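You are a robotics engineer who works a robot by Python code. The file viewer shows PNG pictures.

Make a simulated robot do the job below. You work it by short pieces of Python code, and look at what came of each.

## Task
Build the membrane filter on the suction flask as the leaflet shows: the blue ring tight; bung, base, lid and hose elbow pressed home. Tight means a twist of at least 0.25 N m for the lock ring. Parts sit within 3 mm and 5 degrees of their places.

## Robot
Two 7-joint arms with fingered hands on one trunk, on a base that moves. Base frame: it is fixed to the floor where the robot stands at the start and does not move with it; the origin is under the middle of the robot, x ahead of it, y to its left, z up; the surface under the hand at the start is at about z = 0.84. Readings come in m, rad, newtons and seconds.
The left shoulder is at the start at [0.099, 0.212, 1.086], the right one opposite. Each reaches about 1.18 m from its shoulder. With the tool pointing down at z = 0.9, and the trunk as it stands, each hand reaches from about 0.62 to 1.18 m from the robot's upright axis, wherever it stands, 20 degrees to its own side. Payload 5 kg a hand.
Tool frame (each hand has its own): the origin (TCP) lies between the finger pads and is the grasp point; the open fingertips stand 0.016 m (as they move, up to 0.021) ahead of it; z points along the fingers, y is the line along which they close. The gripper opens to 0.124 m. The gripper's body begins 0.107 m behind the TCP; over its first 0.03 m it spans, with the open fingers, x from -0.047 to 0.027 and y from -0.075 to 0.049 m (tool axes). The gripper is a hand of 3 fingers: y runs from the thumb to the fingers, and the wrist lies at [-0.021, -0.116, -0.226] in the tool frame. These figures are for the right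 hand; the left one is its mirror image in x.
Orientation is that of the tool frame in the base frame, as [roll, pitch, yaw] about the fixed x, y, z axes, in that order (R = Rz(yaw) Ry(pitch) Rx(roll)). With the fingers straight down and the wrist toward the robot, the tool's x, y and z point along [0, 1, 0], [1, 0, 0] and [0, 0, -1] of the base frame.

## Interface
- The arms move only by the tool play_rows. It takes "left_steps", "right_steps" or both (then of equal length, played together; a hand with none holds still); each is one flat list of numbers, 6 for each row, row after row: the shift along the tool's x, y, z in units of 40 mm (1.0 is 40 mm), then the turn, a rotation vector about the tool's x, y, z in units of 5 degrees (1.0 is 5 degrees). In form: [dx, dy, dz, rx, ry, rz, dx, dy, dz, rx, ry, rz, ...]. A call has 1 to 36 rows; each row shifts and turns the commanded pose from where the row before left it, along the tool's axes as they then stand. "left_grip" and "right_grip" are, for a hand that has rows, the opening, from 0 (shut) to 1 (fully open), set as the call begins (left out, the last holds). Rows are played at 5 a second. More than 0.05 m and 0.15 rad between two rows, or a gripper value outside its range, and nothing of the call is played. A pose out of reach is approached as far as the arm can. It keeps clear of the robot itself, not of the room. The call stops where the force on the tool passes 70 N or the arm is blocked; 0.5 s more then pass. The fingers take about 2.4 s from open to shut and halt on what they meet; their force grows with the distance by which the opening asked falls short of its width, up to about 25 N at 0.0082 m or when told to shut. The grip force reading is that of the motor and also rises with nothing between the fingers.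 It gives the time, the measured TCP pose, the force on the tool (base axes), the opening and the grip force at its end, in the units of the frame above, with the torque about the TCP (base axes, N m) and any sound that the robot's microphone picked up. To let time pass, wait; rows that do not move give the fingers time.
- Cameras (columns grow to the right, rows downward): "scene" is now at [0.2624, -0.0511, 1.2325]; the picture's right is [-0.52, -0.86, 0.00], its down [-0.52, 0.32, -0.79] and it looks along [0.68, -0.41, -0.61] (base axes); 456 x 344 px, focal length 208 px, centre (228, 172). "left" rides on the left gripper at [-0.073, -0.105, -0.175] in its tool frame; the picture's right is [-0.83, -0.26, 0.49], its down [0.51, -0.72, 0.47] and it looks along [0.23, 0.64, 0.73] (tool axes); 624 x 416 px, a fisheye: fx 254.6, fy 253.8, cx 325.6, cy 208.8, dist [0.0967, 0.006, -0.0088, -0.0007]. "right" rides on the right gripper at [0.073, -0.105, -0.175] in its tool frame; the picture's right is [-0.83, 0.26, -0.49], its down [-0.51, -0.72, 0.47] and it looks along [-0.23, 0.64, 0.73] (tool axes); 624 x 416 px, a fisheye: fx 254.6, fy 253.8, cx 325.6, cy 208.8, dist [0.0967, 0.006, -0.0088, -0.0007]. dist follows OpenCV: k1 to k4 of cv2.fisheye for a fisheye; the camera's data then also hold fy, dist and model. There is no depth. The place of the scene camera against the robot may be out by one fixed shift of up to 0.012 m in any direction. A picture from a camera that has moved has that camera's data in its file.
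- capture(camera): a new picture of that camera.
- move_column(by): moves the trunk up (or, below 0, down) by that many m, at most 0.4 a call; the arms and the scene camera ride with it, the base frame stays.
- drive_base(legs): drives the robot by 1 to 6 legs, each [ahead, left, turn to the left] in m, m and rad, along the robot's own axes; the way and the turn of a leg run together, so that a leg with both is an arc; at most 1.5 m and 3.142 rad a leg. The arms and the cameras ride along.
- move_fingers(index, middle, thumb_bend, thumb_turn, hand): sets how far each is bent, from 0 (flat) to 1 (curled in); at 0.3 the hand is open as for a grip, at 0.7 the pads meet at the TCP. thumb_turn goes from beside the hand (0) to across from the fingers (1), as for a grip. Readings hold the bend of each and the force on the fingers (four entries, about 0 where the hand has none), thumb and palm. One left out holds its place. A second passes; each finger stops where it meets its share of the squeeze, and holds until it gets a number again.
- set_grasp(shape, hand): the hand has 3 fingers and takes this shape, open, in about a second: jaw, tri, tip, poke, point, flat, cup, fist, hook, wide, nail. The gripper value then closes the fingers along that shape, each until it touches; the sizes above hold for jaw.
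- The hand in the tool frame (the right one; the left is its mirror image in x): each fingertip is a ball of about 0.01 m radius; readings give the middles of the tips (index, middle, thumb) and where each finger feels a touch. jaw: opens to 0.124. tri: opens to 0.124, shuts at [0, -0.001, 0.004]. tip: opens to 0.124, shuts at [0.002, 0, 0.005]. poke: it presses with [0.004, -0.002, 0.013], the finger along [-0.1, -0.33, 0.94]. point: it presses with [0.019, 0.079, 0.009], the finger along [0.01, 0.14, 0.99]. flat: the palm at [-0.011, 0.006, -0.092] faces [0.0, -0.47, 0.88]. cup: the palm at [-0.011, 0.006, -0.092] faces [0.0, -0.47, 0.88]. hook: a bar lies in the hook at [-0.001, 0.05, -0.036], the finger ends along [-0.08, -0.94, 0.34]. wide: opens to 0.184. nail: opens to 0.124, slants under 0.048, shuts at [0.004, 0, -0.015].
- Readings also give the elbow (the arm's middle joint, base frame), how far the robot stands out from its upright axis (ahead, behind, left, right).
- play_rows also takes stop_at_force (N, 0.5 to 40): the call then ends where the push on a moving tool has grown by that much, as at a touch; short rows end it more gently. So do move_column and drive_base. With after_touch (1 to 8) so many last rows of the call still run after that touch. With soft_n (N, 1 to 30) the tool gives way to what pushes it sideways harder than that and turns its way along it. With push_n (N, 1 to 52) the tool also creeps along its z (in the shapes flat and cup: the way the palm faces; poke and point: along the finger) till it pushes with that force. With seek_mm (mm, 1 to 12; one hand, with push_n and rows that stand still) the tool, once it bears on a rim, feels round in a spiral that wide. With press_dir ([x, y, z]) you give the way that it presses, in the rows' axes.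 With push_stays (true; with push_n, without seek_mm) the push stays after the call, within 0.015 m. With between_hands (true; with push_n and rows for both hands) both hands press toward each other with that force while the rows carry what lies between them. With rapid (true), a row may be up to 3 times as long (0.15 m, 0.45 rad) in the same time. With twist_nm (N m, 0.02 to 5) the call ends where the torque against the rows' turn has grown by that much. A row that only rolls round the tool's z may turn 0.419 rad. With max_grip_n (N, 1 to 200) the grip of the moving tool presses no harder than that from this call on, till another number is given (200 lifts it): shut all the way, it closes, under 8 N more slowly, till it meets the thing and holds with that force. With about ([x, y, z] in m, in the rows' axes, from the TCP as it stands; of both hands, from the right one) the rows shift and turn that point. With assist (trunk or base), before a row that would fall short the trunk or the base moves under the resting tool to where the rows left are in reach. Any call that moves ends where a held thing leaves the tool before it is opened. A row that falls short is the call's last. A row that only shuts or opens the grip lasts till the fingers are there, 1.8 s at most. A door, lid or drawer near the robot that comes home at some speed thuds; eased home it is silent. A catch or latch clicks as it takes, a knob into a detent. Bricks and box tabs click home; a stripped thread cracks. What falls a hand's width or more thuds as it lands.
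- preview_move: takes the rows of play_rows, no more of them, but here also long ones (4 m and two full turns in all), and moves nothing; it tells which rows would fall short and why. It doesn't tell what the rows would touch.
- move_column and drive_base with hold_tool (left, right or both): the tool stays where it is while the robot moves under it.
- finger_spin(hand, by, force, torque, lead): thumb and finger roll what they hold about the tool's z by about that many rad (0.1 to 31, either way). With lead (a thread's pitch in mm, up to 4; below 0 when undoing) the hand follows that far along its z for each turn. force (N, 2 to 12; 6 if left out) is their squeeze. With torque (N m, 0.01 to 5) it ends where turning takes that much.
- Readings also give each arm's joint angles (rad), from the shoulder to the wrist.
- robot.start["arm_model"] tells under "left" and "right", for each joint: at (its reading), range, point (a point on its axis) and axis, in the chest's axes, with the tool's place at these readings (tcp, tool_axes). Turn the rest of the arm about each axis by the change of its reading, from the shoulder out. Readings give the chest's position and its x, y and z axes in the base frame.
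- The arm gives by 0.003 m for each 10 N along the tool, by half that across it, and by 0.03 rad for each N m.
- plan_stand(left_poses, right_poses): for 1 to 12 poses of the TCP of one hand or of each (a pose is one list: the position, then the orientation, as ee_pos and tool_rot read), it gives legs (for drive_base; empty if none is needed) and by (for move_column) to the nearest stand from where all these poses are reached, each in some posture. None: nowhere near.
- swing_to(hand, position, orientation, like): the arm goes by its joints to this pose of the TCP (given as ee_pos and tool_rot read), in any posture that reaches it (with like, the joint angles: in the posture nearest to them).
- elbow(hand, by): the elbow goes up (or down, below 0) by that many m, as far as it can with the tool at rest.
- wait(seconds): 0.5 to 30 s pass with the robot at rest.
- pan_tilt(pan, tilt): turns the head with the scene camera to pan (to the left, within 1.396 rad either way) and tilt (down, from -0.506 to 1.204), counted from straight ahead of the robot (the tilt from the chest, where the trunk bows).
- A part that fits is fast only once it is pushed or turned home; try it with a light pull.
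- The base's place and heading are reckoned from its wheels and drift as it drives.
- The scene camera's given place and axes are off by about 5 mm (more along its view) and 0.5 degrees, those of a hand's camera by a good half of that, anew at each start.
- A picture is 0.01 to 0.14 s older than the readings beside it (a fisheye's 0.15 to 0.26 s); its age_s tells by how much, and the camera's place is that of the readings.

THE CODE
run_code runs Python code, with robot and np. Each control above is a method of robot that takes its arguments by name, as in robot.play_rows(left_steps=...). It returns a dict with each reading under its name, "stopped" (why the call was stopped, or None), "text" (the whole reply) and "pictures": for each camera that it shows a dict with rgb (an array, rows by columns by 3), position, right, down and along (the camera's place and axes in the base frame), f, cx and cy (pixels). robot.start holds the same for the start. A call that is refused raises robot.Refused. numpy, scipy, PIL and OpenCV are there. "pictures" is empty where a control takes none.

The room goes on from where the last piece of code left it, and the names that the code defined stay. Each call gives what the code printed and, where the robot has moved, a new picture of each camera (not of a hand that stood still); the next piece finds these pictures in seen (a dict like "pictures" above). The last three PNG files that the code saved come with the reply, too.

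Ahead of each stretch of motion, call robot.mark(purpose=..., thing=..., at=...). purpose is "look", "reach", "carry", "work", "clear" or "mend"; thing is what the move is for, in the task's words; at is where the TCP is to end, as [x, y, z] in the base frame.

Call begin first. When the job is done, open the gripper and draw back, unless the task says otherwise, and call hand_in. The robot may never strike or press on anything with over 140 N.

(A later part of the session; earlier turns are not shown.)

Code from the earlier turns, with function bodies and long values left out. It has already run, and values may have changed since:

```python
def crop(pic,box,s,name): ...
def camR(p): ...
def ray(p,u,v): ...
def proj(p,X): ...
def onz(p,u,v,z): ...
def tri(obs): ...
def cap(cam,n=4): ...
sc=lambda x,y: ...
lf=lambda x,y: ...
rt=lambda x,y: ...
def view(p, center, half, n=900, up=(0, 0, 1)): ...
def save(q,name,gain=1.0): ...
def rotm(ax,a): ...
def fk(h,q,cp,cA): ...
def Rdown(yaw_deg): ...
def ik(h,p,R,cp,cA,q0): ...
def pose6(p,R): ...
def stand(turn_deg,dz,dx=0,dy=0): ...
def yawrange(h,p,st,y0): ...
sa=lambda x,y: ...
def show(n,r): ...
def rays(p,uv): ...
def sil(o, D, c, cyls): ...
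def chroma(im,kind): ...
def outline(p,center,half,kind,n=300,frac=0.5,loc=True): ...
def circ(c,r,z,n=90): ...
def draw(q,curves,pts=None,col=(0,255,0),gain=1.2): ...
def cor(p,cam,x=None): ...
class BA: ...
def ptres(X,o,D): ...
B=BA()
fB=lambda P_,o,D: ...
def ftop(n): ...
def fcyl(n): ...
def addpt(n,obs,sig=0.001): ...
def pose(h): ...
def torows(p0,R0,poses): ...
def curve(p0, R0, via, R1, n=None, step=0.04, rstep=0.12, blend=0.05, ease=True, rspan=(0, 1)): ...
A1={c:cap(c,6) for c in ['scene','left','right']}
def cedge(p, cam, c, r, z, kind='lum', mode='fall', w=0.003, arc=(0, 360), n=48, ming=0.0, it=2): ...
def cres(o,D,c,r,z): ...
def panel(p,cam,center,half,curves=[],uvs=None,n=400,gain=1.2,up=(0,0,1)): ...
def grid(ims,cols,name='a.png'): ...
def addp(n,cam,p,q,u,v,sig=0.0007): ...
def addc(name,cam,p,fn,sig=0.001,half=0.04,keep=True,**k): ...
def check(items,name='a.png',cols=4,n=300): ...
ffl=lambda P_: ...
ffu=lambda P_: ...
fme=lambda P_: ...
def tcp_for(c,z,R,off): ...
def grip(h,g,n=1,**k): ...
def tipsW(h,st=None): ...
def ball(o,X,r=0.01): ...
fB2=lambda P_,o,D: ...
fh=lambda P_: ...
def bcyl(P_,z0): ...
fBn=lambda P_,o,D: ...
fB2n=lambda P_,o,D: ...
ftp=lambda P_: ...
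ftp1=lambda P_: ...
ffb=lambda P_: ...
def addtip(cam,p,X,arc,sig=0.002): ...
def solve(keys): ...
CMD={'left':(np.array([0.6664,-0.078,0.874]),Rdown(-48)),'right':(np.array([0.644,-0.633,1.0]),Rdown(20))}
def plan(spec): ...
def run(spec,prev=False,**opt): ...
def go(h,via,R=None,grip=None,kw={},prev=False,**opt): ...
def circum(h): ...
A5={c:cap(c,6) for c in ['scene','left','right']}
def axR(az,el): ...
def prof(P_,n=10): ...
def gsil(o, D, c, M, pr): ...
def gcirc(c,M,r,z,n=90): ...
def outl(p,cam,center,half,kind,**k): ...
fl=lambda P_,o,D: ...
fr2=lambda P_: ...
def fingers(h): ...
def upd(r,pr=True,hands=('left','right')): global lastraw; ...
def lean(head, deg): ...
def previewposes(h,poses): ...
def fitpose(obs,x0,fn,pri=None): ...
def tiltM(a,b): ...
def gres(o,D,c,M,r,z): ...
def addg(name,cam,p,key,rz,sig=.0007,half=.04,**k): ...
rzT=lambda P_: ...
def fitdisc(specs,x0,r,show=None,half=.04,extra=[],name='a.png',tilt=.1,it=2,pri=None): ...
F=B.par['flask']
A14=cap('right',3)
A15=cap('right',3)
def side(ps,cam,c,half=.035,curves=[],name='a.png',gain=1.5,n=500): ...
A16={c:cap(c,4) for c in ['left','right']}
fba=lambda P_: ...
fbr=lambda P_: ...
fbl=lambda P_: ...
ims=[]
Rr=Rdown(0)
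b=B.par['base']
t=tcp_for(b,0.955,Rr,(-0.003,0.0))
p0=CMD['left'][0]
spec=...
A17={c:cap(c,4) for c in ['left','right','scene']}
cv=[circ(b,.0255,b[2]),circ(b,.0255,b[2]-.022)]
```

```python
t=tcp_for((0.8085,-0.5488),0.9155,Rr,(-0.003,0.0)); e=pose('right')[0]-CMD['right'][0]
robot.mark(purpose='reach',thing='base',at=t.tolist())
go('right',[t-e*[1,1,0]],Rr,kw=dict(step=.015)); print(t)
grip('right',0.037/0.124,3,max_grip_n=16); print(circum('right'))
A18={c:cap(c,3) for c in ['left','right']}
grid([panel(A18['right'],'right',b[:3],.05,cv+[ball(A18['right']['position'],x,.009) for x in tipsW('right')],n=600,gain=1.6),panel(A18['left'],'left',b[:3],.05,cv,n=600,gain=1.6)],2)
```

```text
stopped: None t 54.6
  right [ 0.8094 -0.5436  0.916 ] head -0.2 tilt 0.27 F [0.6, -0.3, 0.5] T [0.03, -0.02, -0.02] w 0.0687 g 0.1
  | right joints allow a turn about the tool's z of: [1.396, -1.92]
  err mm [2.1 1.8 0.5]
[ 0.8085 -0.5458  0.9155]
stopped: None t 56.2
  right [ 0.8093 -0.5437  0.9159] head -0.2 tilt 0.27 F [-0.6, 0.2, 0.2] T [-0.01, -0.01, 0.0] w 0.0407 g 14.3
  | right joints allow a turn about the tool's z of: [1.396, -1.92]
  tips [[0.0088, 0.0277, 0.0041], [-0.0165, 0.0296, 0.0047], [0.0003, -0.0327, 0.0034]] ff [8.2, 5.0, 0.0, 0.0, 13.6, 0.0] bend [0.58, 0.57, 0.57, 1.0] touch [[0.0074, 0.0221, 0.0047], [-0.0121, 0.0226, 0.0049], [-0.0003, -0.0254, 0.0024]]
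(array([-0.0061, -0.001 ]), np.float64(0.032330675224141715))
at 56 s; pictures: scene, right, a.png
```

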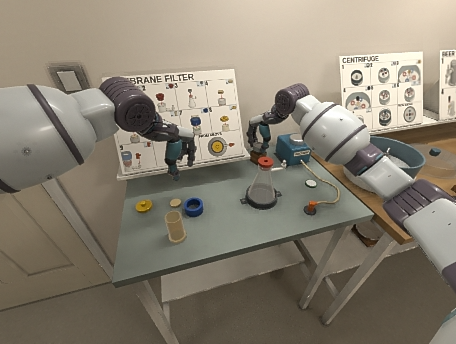

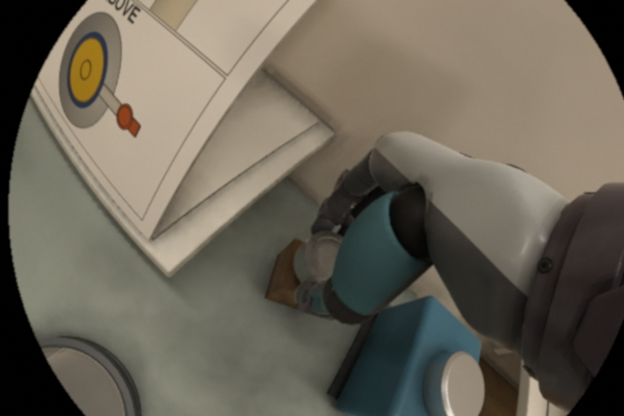

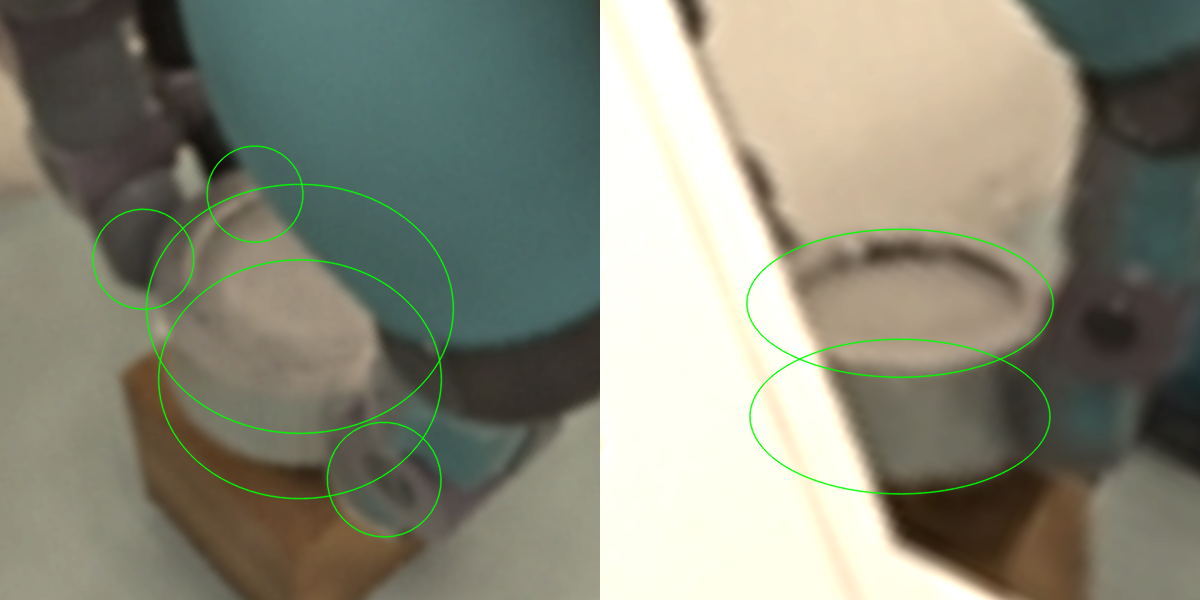

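```python
Rr=Rdown(8); Fc=np.array([0.6215,-0.4185]); t=tcp_for(Fc,1.086,Rr,(-0.005,-0.001))
robot.mark(purpose='carry',thing='base',at=t.tolist())
p0=CMD['right'][0]
r=go('right',[p0+[0,0,.06]],kw=dict(step=.012),stop_at_force=8); fingers('right')
if not r['stopped']:
    go('right',[p0+[0,0,.14],t+[0.04,-0.03,.012],t],Rr,kw=dict(step=.03,blend=.06)); fingers('right'); print(circum('right'))
A19={c:cap(c,4) for c in ['left','right','scene']}
grid([panel(A19[c],c,np.r_[Fc,1.04],.075,[circ(Fc,.023,.998),circ(Fc,.025,1.091)],n=650,gain=1.4) for c in ['left','right','scene']],2)
```

```text
stopped: None t 59.3
  right [ 0.8086 -0.5469  0.975 ] head -0.2 tilt 0.27 F [-0.2, -0.9, -0.4] T [0.01, -0.02, 0.03] w 0.0413 g 13.5
  | right joints allow a turn about the tool's z of: [3.142, -1.92]
  err mm [ 1.3 -1.5 -0.5]
  tips [[0.0088, 0.0277, 0.0041], [-0.0165, 0.0296, 0.0047], [0.0003, -0.0327, 0.0034]] ff [7.5, 4.9, 0.0, 0.0, 12.8, 0.0] bend [0.58, 0.57, 0.57, 1.0] touch [[0.006, 0.0219, 0.005], [-0.0115, 0.0222, 0.0047], [0.0003, -0.0247, 0.003]]
stopped: None t 62.3
  right [ 0.6246 -0.4133  1.0847] head 7.7 tilt 0.29 F [0.2, -0.7, -0.6] T [-0.03, 0.02, -0.01] w 0.0415 g 14.1
  | right joints allow a turn about the tool's z of: [1.047, -3.491]
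  err mm [ 2.8  0.1 -1.3]
  tips [[0.0088, 0.0277, 0.0041], [-0.0165, 0.0296, 0.0047], [0.0003, -0.0327, 0.0034]] ff [7.5, 4.8, 0.1, 0.1, 12.1, 0.1] bend [0.58, 0.57, 0.56, 1.0] touch [[0.0073, 0.0214, 0.0047], [-0.0123, 0.0229, 0.0053], [0.0001, -0.025, 0.0033]]
(array([-0.0061, -0.001 ]), np.float64(0.032330675224141715))
at 62 s; pictures: scene, right, a.png
```

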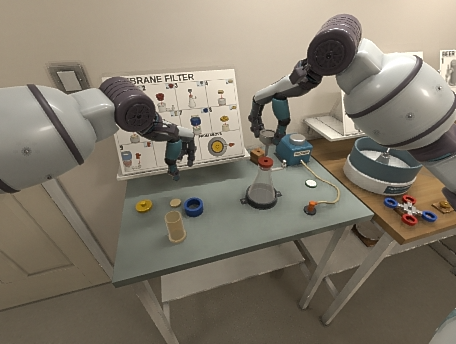

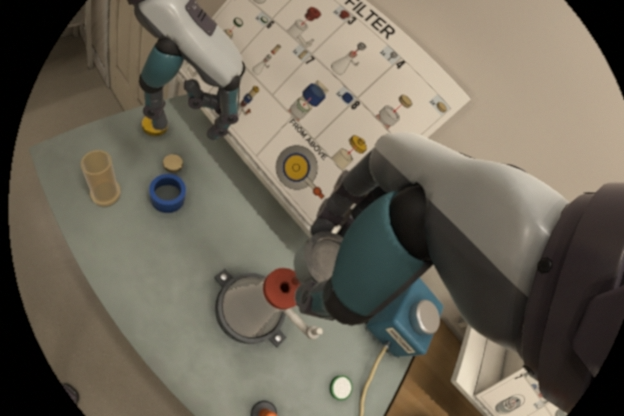

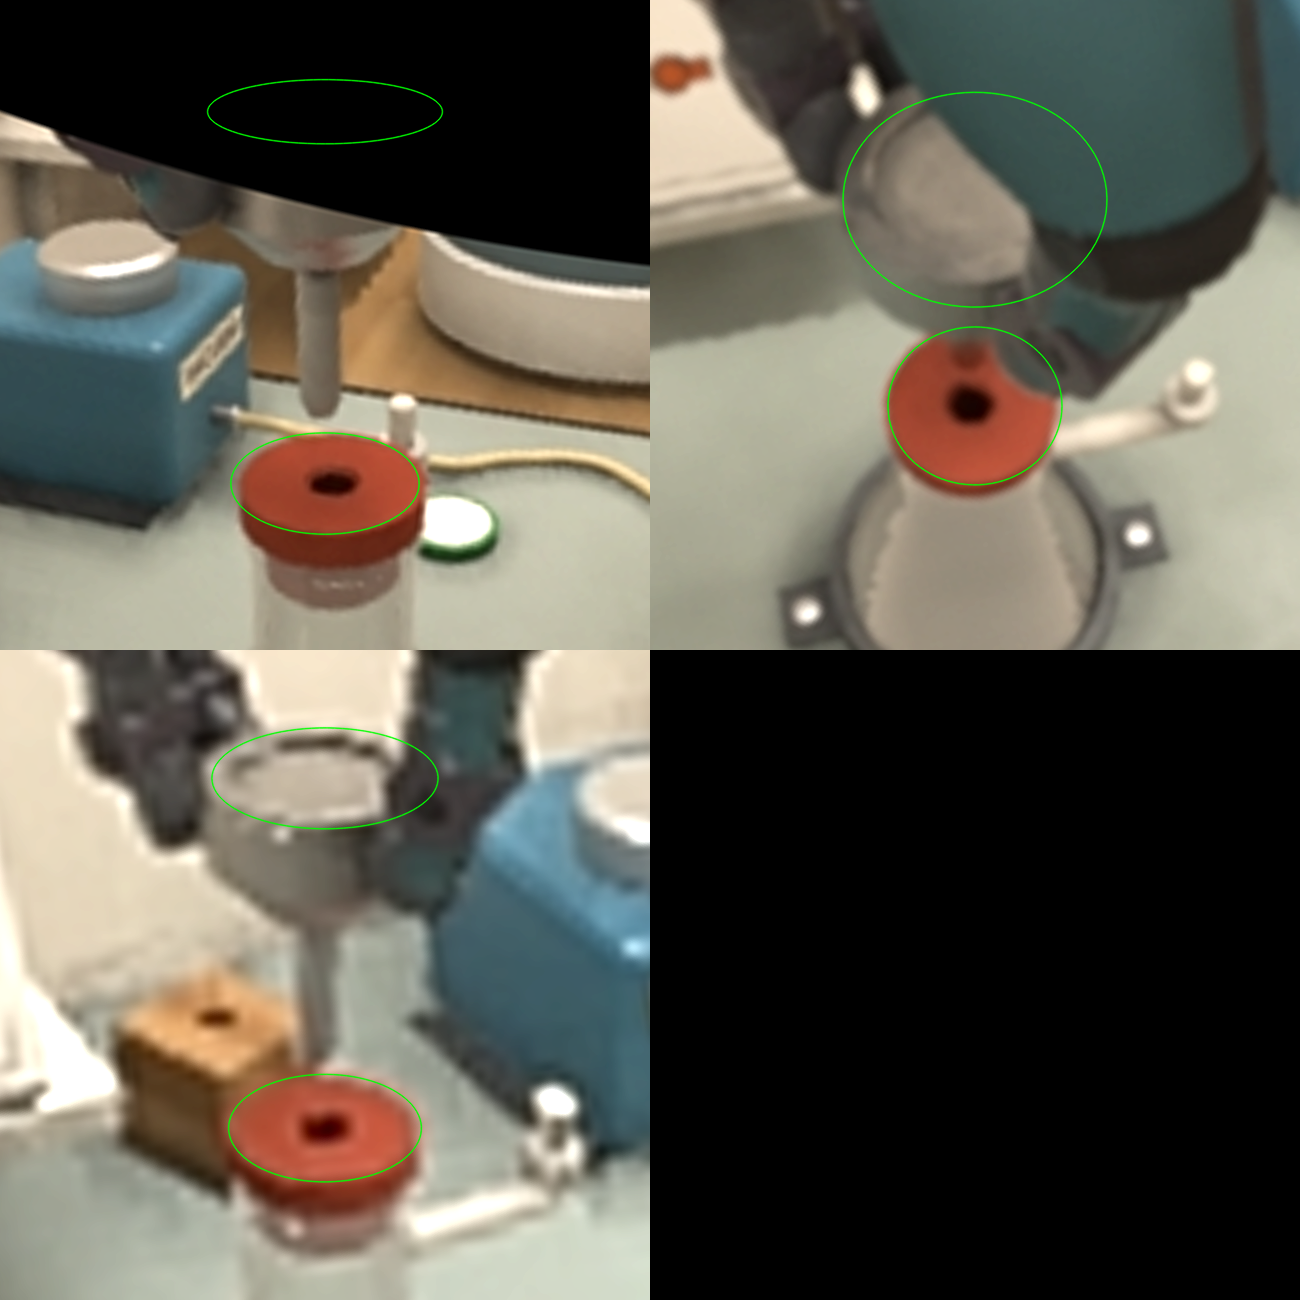

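```python
p0=CMD['right'][0]
go('right',[p0+[-.0022,.0006,-.014]],kw=dict(n=3))
A20={c:cap(c,4) for c in ['left','right','scene']}
grid([panel(A20[c],c,np.r_[Fc,1.01],.035,[],n=600,gain=1.4) for c in ['left','right','scene']],2)
```

```text
stopped: None t 63.2
  right [ 0.6215 -0.4133  1.0706] head 7.7 tilt 0.29 F [-0.5, 0.0, -1.4] T [-0.01, 0.01, 0.0] w 0.0415 g 13.9
  | right joints allow a turn about the tool's z of: [1.047, -3.491]
  err mm [ 1.9 -0.5 -1.4]
at 63 s; pictures: scene, right, a.png
```

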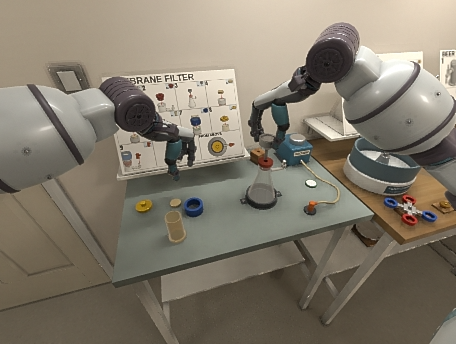

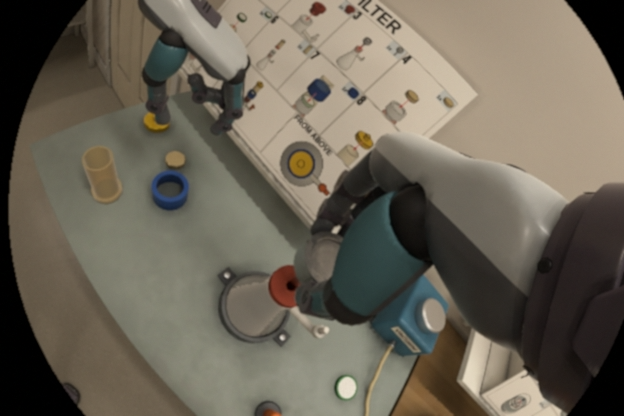

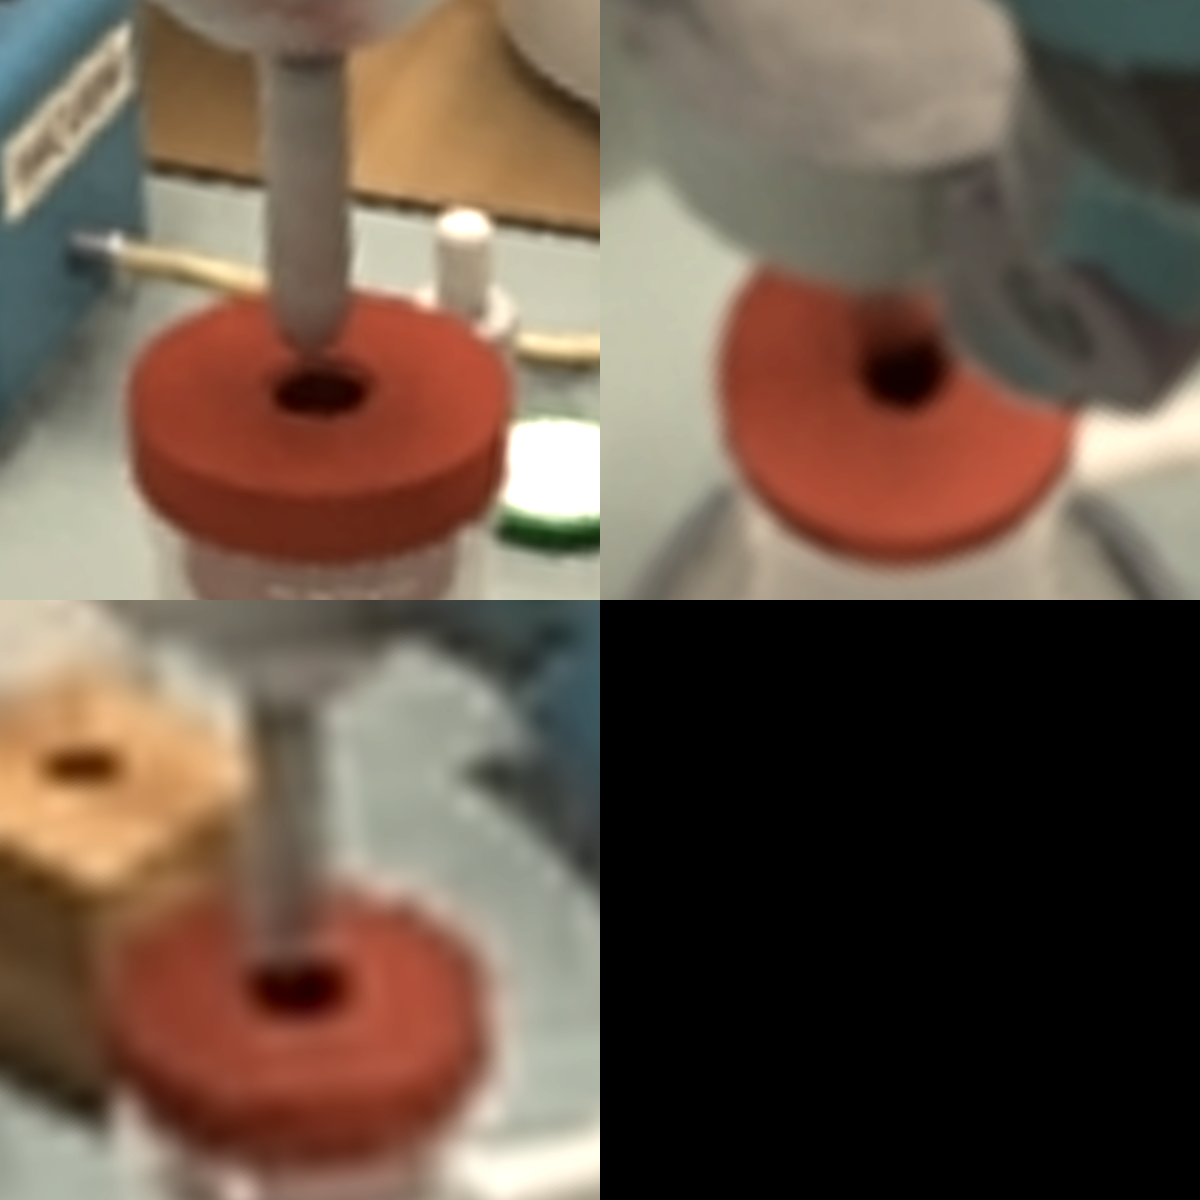

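```python
p0=CMD['right'][0]; d=np.array([-.0012,-.0011,0])
robot.mark(purpose='work',thing='base',at=(p0+d+[0,0,-.04]).tolist())
go('right',[p0+d+[0,0,-.002],p0+d+[0,0,-.044]],kw=dict(n=15,ease=False,blend=.001),stop_at_force=9); fingers('right')
A21={c:cap(c,3) for c in ['left','right','scene']}
grid([panel(A21[c],c,np.r_[Fc,1.01],.05,[],n=600,gain=1.4) for c in ['left','scene']],2)
```

```text
stopped: None t 66.6
  right [ 0.6203 -0.4142  1.0279] head 7.7 tilt 0.29 F [-0.1, 0.8, -0.6] T [0.0, 0.0, -0.02] w 0.0415 g 14.6
  | right joints allow a turn about the tool's z of: [1.047, -3.491]
  err mm [ 1.9 -0.3 -0.1]
  tips [[0.0074, 0.028, 0.0045], [-0.0145, 0.0307, 0.0055], [0.0003, -0.0327, 0.0034]] ff [8.3, 5.8, 0.1, 0.0, 12.9, 0.0] bend [0.58, 0.57, 0.57, 1.0] touch [[0.0063, 0.0216, 0.0053], [-0.0116, 0.0231, 0.0047], [-0.0003, -0.025, 0.0033]]
at 67 s; pictures: scene, right, a.png
```

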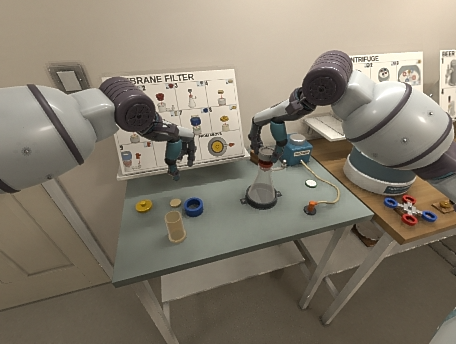

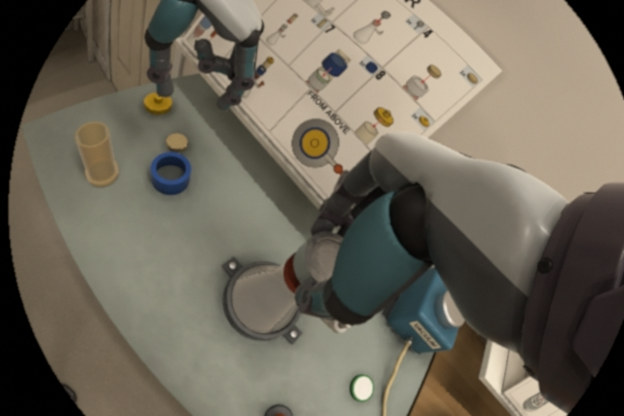

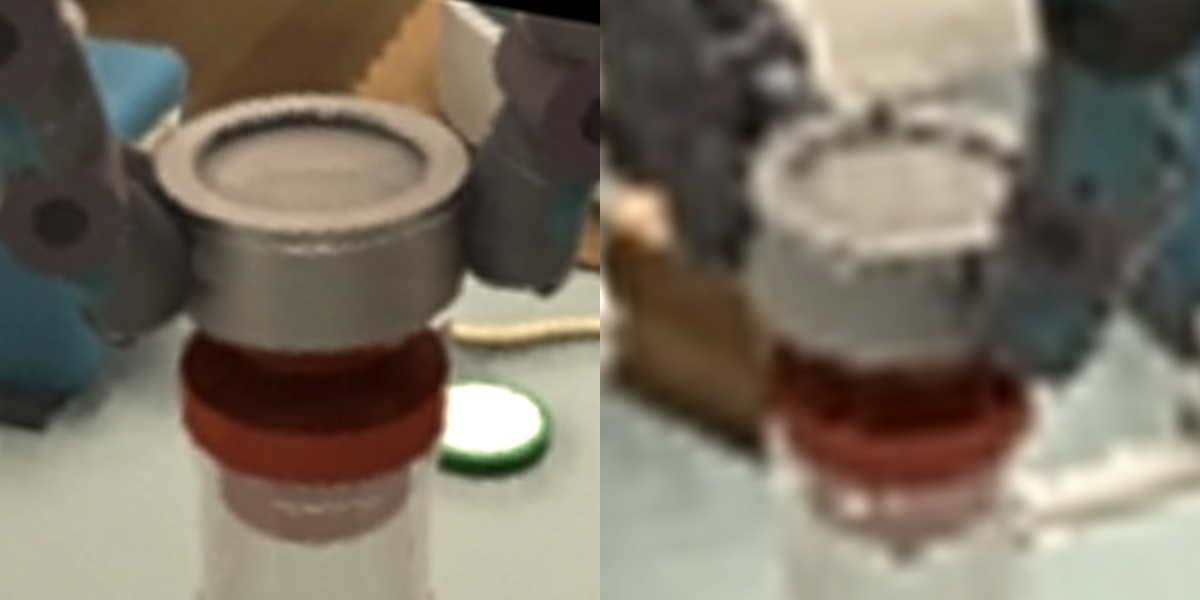

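```python
p0=CMD['right'][0]
go('right',[p0+[0,0,-.018]],kw=dict(n=9,ease=False),stop_at_force=18); fingers('right')
A22={c:cap(c,3) for c in ['left','scene']}
grid([panel(A22[c],c,np.r_[Fc,1.01],.05,[],n=600,gain=1.4) for c in ['left','scene']],2)
```

```text
stopped: stopped in row 8 (right hand): the force on the tool changed by as much as was asked; the commanded pose now lies on the row's line, as far along as the tool got t 68.8
  right [ 0.6189 -0.4146  1.0217] head 7.7 tilt 0.15 F [0.7, -0.7, 2.4] T [0.0, 0.01, -0.01] w 0.0421 g 15.8
  | right joints allow a turn about the tool's z of: [1.047, -3.491] | heard: snap | stopped in row 8 (right hand): the force on the tool changed by as much as was asked; the commanded pose now lies on the row's line, as far along as the tool got
  (cmd resynced)
  tips [[0.008, 0.0275, 0.004], [-0.0153, 0.0291, 0.0041], [-0.0001, -0.0328, 0.0041]] ff [10.1, 7.5, 0.0, 0.0, 14.4, 0.0] bend [0.59, 0.58, 0.57, 1.0] touch [[0.0052, 0.0215, 0.0035], [-0.0119, 0.023, 0.0037], [-0.0001, -0.0253, 0.0039]]
at 69 s; pictures: scene, right, a.png
```

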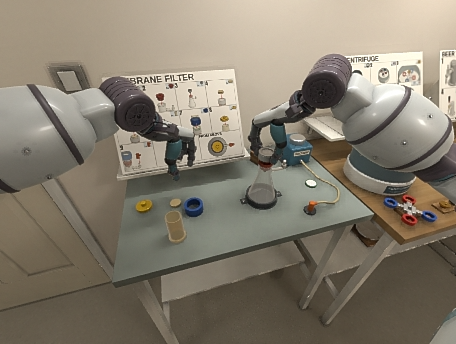

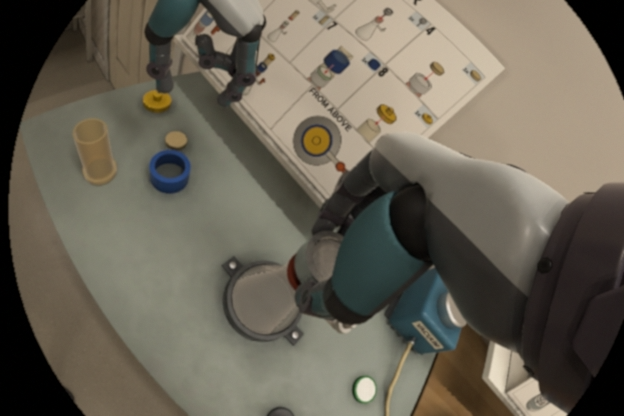

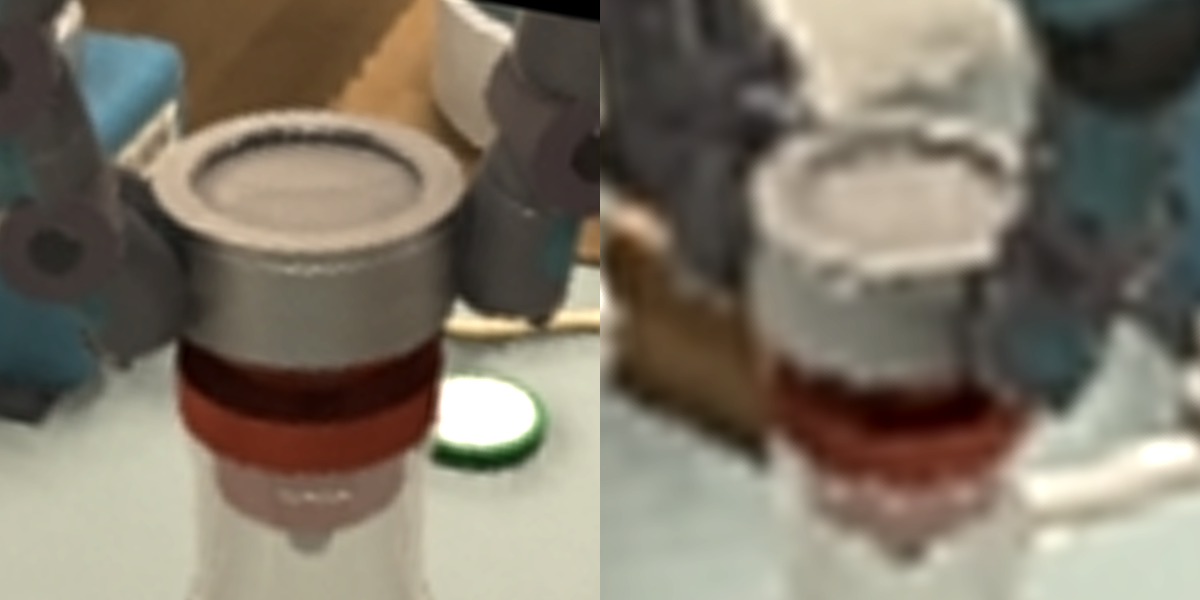

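```python
p0=CMD['right'][0]
go('right',[p0+[0,0,.007]],kw=dict(n=7,ease=False),stop_at_force=6); fingers('right')
A23={c:cap(c,3) for c in ['left']}
side([A22['left'],A23['left']],'left',np.r_[Fc,1.01],.05,n=600)
```

```text
stopped: None t 70.6
  right [ 0.6199 -0.4139  1.0276] head 7.7 tilt 0.12 F [-0.4, -0.2, -4.0] T [-0.03, -0.01, -0.02] w 0.0416 g 14.8
  | right joints allow a turn about the tool's z of: [1.047, -3.491]
  err mm [ 1.   0.7 -1.1]
  tips [[0.008, 0.0275, 0.004], [-0.0151, 0.0303, 0.0039], [-0.0001, -0.0328, 0.0041]] ff [8.3, 6.3, 0.1, 0.0, 12.5, 0.0] bend [0.59, 0.57, 0.57, 1.0] touch [[0.0056, 0.0206, 0.0037], [-0.0121, 0.0232, 0.0034], [-0.0006, -0.0247, 0.0036]]
at 71 s; pictures: scene, right, a.png
```

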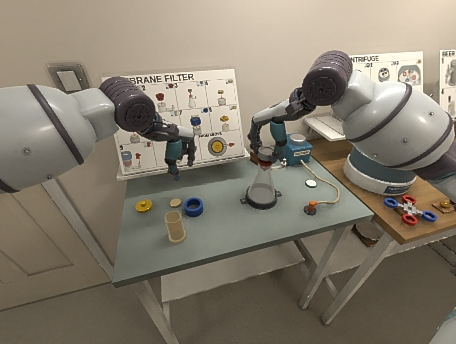

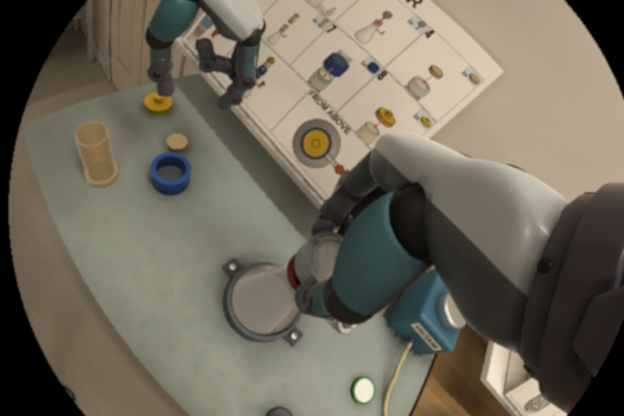

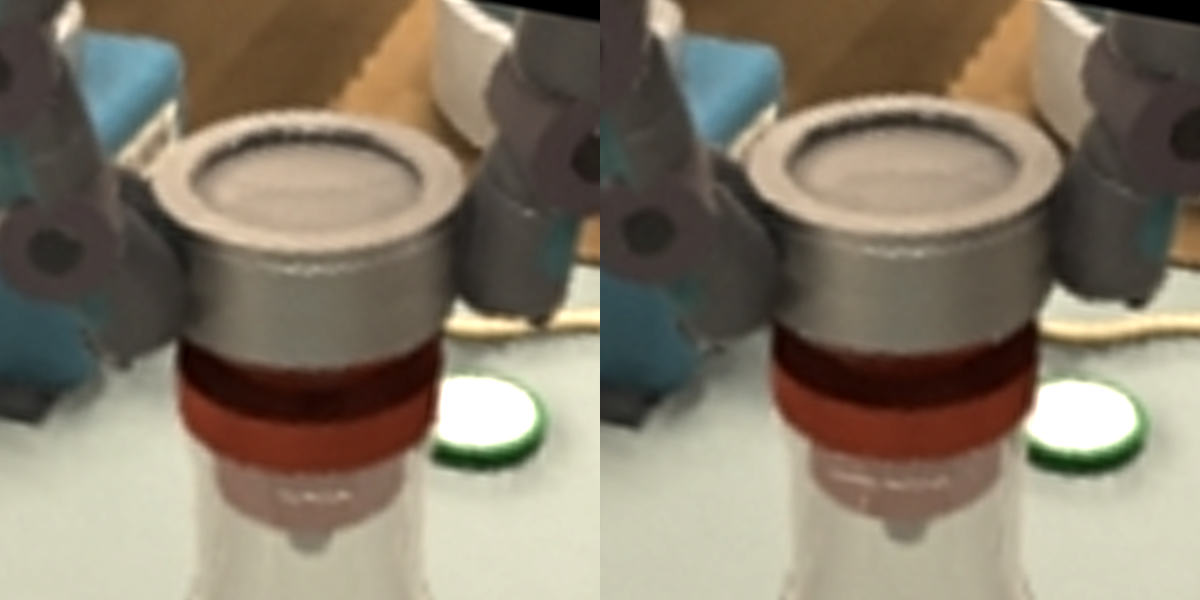

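```python
p0=CMD['right'][0]
go('right',[p0+[0,0,-.007]],kw=dict(n=4,ease=False)); fingers('right')
robot.mark(purpose='clear',thing='base',at=[0.60,-0.62,0.97])
grip('right',0.066/0.124,1)
A24={c:cap(c,3) for c in ['left','right']}
side([A22['left'],A24['left']],'left',np.r_[Fc,1.01],.05,n=600)
grid([panel(A24['right'],'right',np.r_[Fc,0.86],.085,n=700),panel(A24['left'],'left',np.r_[Fc,0.86],.085,n=700)],2,'b.png')
```

```text
stopped: None t 71.6
  right [ 0.6202 -0.4145  1.0233] head 7.9 tilt 0.27 F [-0.6, -0.4, 0.2] T [0.04, -0.05, 0.0] w 0.0417 g 13.9
  | right joints allow a turn about the tool's z of: [1.047, -3.491]
  err mm [1.3 0.1 1.6]
  tips [[0.008, 0.0275, 0.004], [-0.0151, 0.0303, 0.0039], [-0.0001, -0.0328, 0.0041]] ff [7.3, 6.3, 0.0, 0.0, 12.5, 0.0] bend [0.59, 0.58, 0.57, 1.0] touch [[0.0056, 0.0205, 0.0039], [-0.0112, 0.0238, 0.0043], [-0.0003, -0.0255, 0.004]]
stopped: None t 73.0
  right [ 0.6216 -0.413   1.0225] head 7.9 tilt 0.31 F [0.7, 0.5, 0.2] T [-0.03, 0.0, -0.03] w 0.0634 g 0.1
  | right joints allow a turn about the tool's z of: [1.047, -3.491]
  tips [[0.0083, 0.042, 0.0053], [-0.015, 0.0427, 0.0049], [0.0004, -0.0441, 0.0041]] ff [0.1, 0.1, 0.1, 0.1, 0.0, 0.1] bend [0.49, 0.49, 0.49, 1.0] touch None
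at 73 s; pictures: scene, right, a.png, b.png
```

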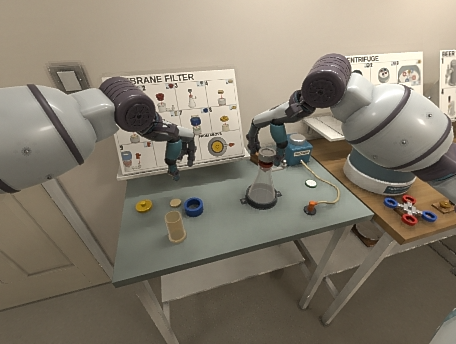

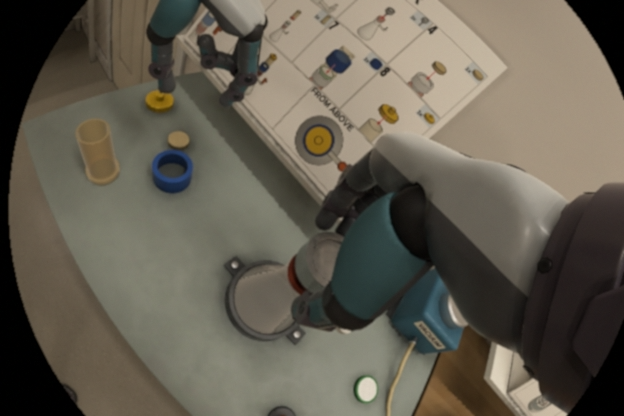

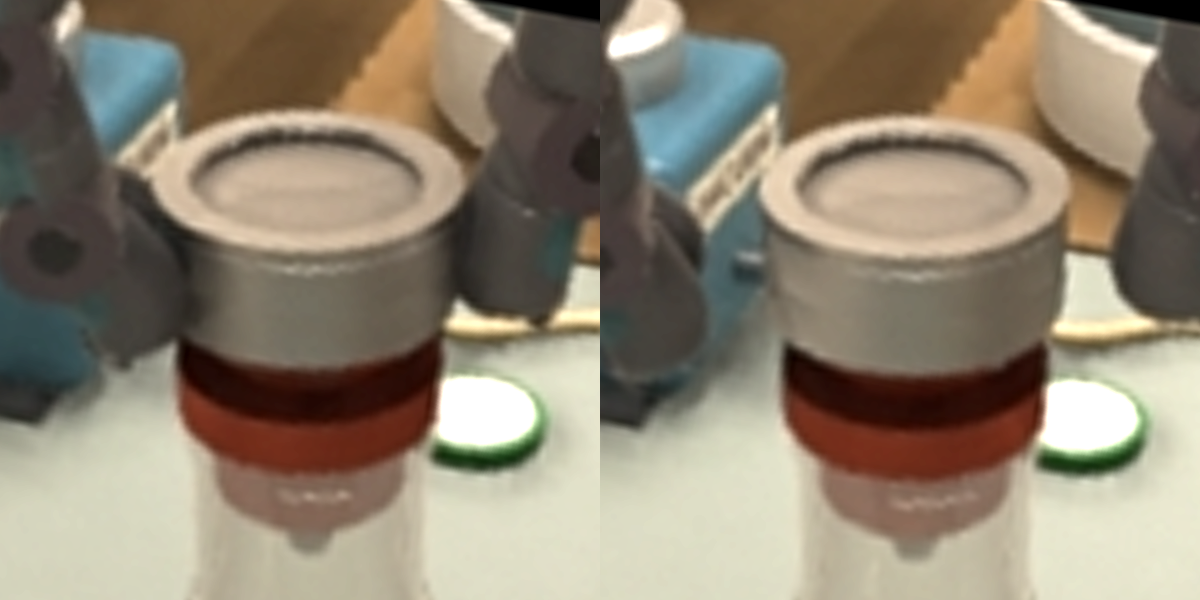

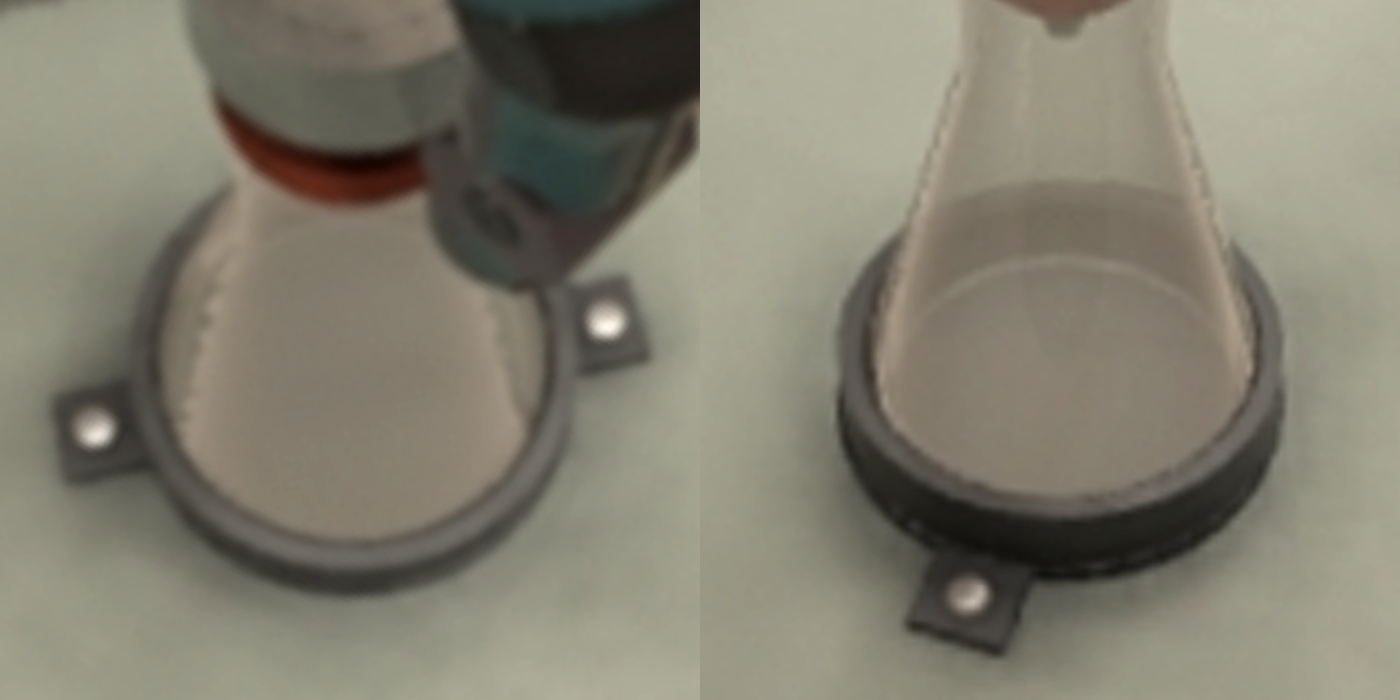

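```python
show('ledge R',tri([(cor(A17['left'],'left'),378.5,98),(cor(A17['right'],'right'),170,288)]))
show('ledge L',onz(cor(A17['left'],'left'),211,393,0.937))
F=np.r_[Fc,0.9875]
xb=fitdisc([(A24['left'],'left',dict(kind='tan',w=.003,arc=[(-50,50)],r=.0245)),(A24['left'],'left',dict(kind='lum',w=.003,mode='valley',arc=[(60,300)],r=.0187,dz=-.001)),(A24['right'],'right',dict(kind='lum',w=.003,mode='valley',arc=[(200,360)],r=.0187,dz=-.001))],[.620,-.419,1.029,0,0],.0245,tilt=.01,name='a.png')
xd=fitdisc([(A17['left'],'left',dict(kind='tan',w=.004,arc=[(-150,60)])),(A24['right'],'right',dict(kind='tan',w=.005,arc=[(0,360)],sig=.002)),(A1['left'],'left',dict(kind='tan',w=.004,arc=[(0,360)])),(A5['left'],'left',dict(kind='tan',w=.004,arc=[(0,360)],sig=.001))],[.749,-.151,.8485,0,0],.018,tilt=.001,name='b.png')
robot.mark(purpose='reach',thing='support disc',at=[0.749,-0.151,0.856])
r=upd(robot.set_grasp(shape='nail',hand='left'),hands=('left',)); fingers('left')
```

```text
ledge R [ 0.7402 -0.4541  0.9395] u,v 0.832 -0.247 [0.4, 0.4]
ledge L [ 0.8576 -0.0146  0.937 ] u,v 0.832 0.208 
fit [ 0.6194 -0.4189  1.0308  0.0008 -0.0202] +- [0.0002 0.0002 0.0002 0.0069 0.0056] rms 0.91
fit [ 0.6193 -0.4189  1.031  -0.0016 -0.0134] +- [0.0002 0.0002 0.0002 0.0068 0.0055] rms 1.12
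tilt deg [-0.0928 -0.7677] off mm [-2.2054 -0.4026]
fit [ 0.7477 -0.1522  0.8488 -0.0002 -0.0001] +- [0.0002 0.0001 0.0003 0.001  0.001 ] rms 1.03
fit [ 0.7477 -0.1522  0.8487 -0.0003 -0.0001] +- [0.0002 0.0001 0.0003 0.001  0.001 ] rms 1.08
tilt deg [-0.015  -0.0049] off mm [126.2492 266.3341]
stopped: None t 73.9
  left [ 0.7251 -0.1918  0.9889] head -54.1 tilt 0.90 F [0.7, 0.2, 0.7] T [0.01, -0.02, 0.02] w 0.1161 g 0.0
  tips [[-0.0003, 0.0688, 0.004], [0.013, -0.005, -0.0569], [0.0004, -0.0721, 0.0019]] ff [0.0, 0.1, 0.0, 0.0, 0.0, 0.1] bend [0.31, 0.93, 0.33, 0.97] touch None
at 74 s; pictures: scene, left, a.png, b.png
```

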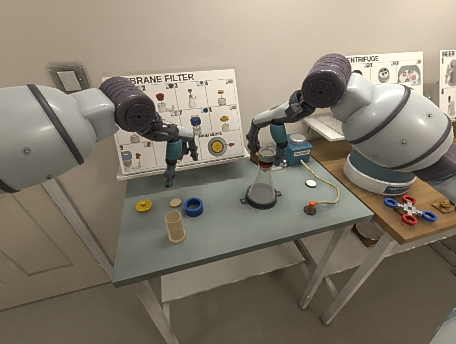

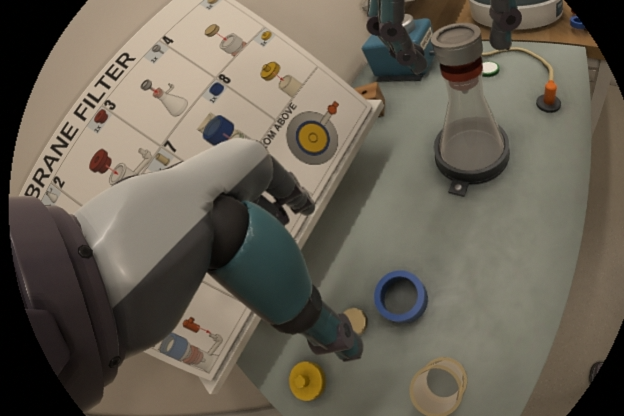

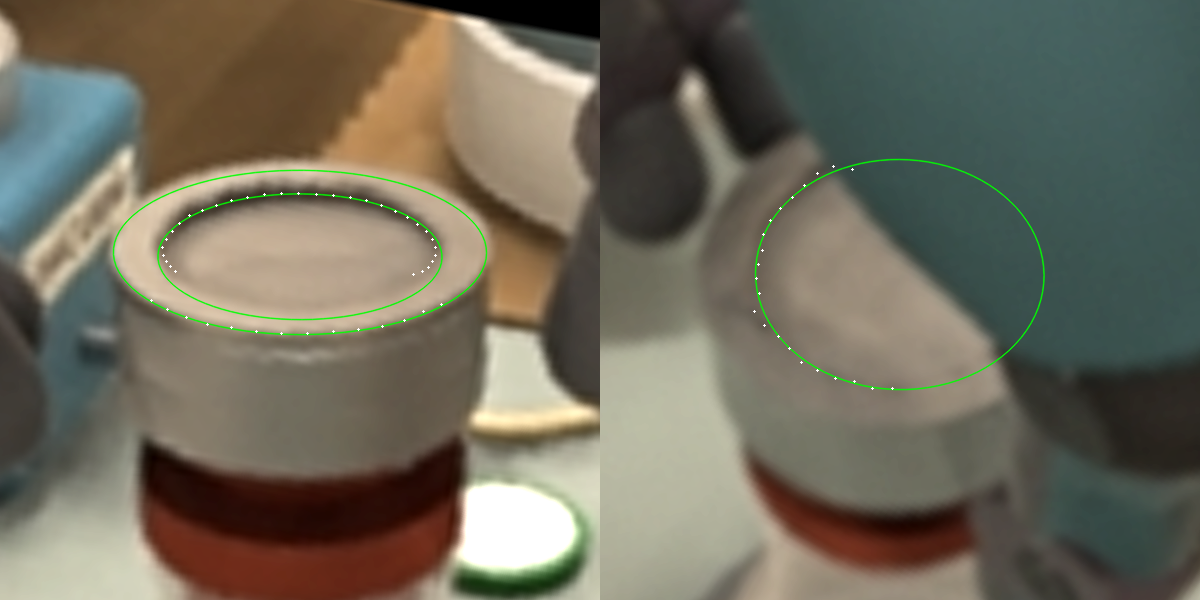

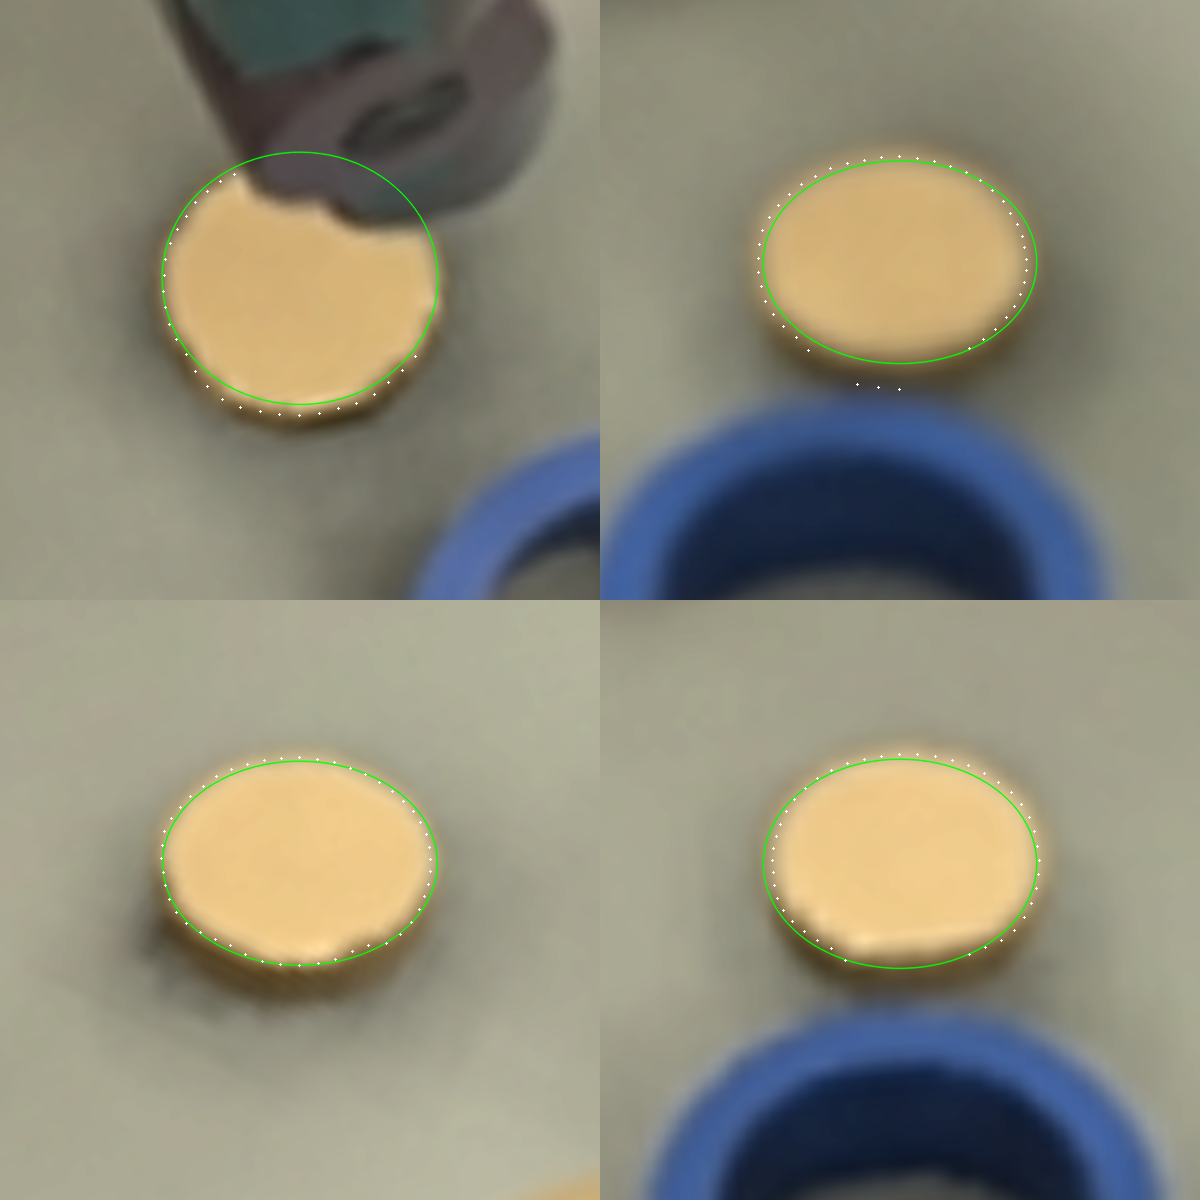

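```python
Rl=Rdown(-88); CMD['left']=pose('left'); p0=CMD['right'][0]
td=np.array([.7477,-.1522,0.878])
robot.mark(purpose='reach',thing='support disc (left hand); right hand clears toward the membrane',at=td.tolist())
spec={'left':dict(via=[(0.742,-0.158,0.94),td],R=Rl,grip=0.046/0.124,kw=dict(step=.03,blend=.03,rspan=(0,.6))),
 'right':dict(via=[p0+[0,0,.045],(0.635,-0.56,1.06),(0.64,-0.633,1.0)],R=Rdown(22),kw=dict(step=.03,blend=.03,rspan=(.2,1)))}
run(spec,prev=True); run(spec); fingers('left')
A25={c:cap(c,4) for c in ['left','right','scene']}
T=tipsW('left'); print(T)
grid([panel(A25[c],c,td-[0,0,.012],.05,[circ(xd,.018,xd[2])]+[ball(A25[c]['position'],x,.009) for x in T[[0,2]]],n=600,gain=1.6) for c in ['left','right','scene']],2)
```

```text
12 rows: every row is in reach
left fingertips at the last pose, as now bent (base frame): [[0.751, -0.22, 0.875], [0.761, -0.147, 0.936], [0.746, -0.08, 0.877]]
right fingertips at the last pose, as now bent (base frame): [[0.678, -0.609, 0.994], [0.687, -0.63, 0.994], [0.601, -0.649, 0.995]]
stopped: None t 77.0
  left [ 0.748  -0.1527  0.8792] head -87.9 tilt 0.15 F [0.5, 0.4, 0.2] T [-0.02, -0.02, -0.02] w 0.0454 g 0.1
  right [ 0.6418 -0.6311  0.9982] head 22.1 tilt 0.43 F [0.1, -0.6, 0.8] T [0.04, 0.01, -0.02] w 0.0635 g 0.0
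  | left joints allow a turn about the tool's z of: [2.443, -3.316] | right joints allow a turn about the tool's z of: [1.745, -2.618]
  err mm [ 0.3 -0.5  1.2]
  err mm [ 1.8  1.9 -1.8]
  tips [[-0.0032, 0.0334, -0.0136], [0.0129, -0.0045, -0.0568], [-0.0026, -0.034, -0.017]] ff [0.0, 0.1, 0.1, 0.0, 0.0, 0.1] bend [0.65, 0.93, 0.45, 1.0] touch None
[[ 0.7461 -0.1862  0.8928]
 [ 0.7608 -0.1478  0.936 ]
 [ 0.7442 -0.1188  0.8963]]
at 77 s; pictures: scene, right, left, a.png
```

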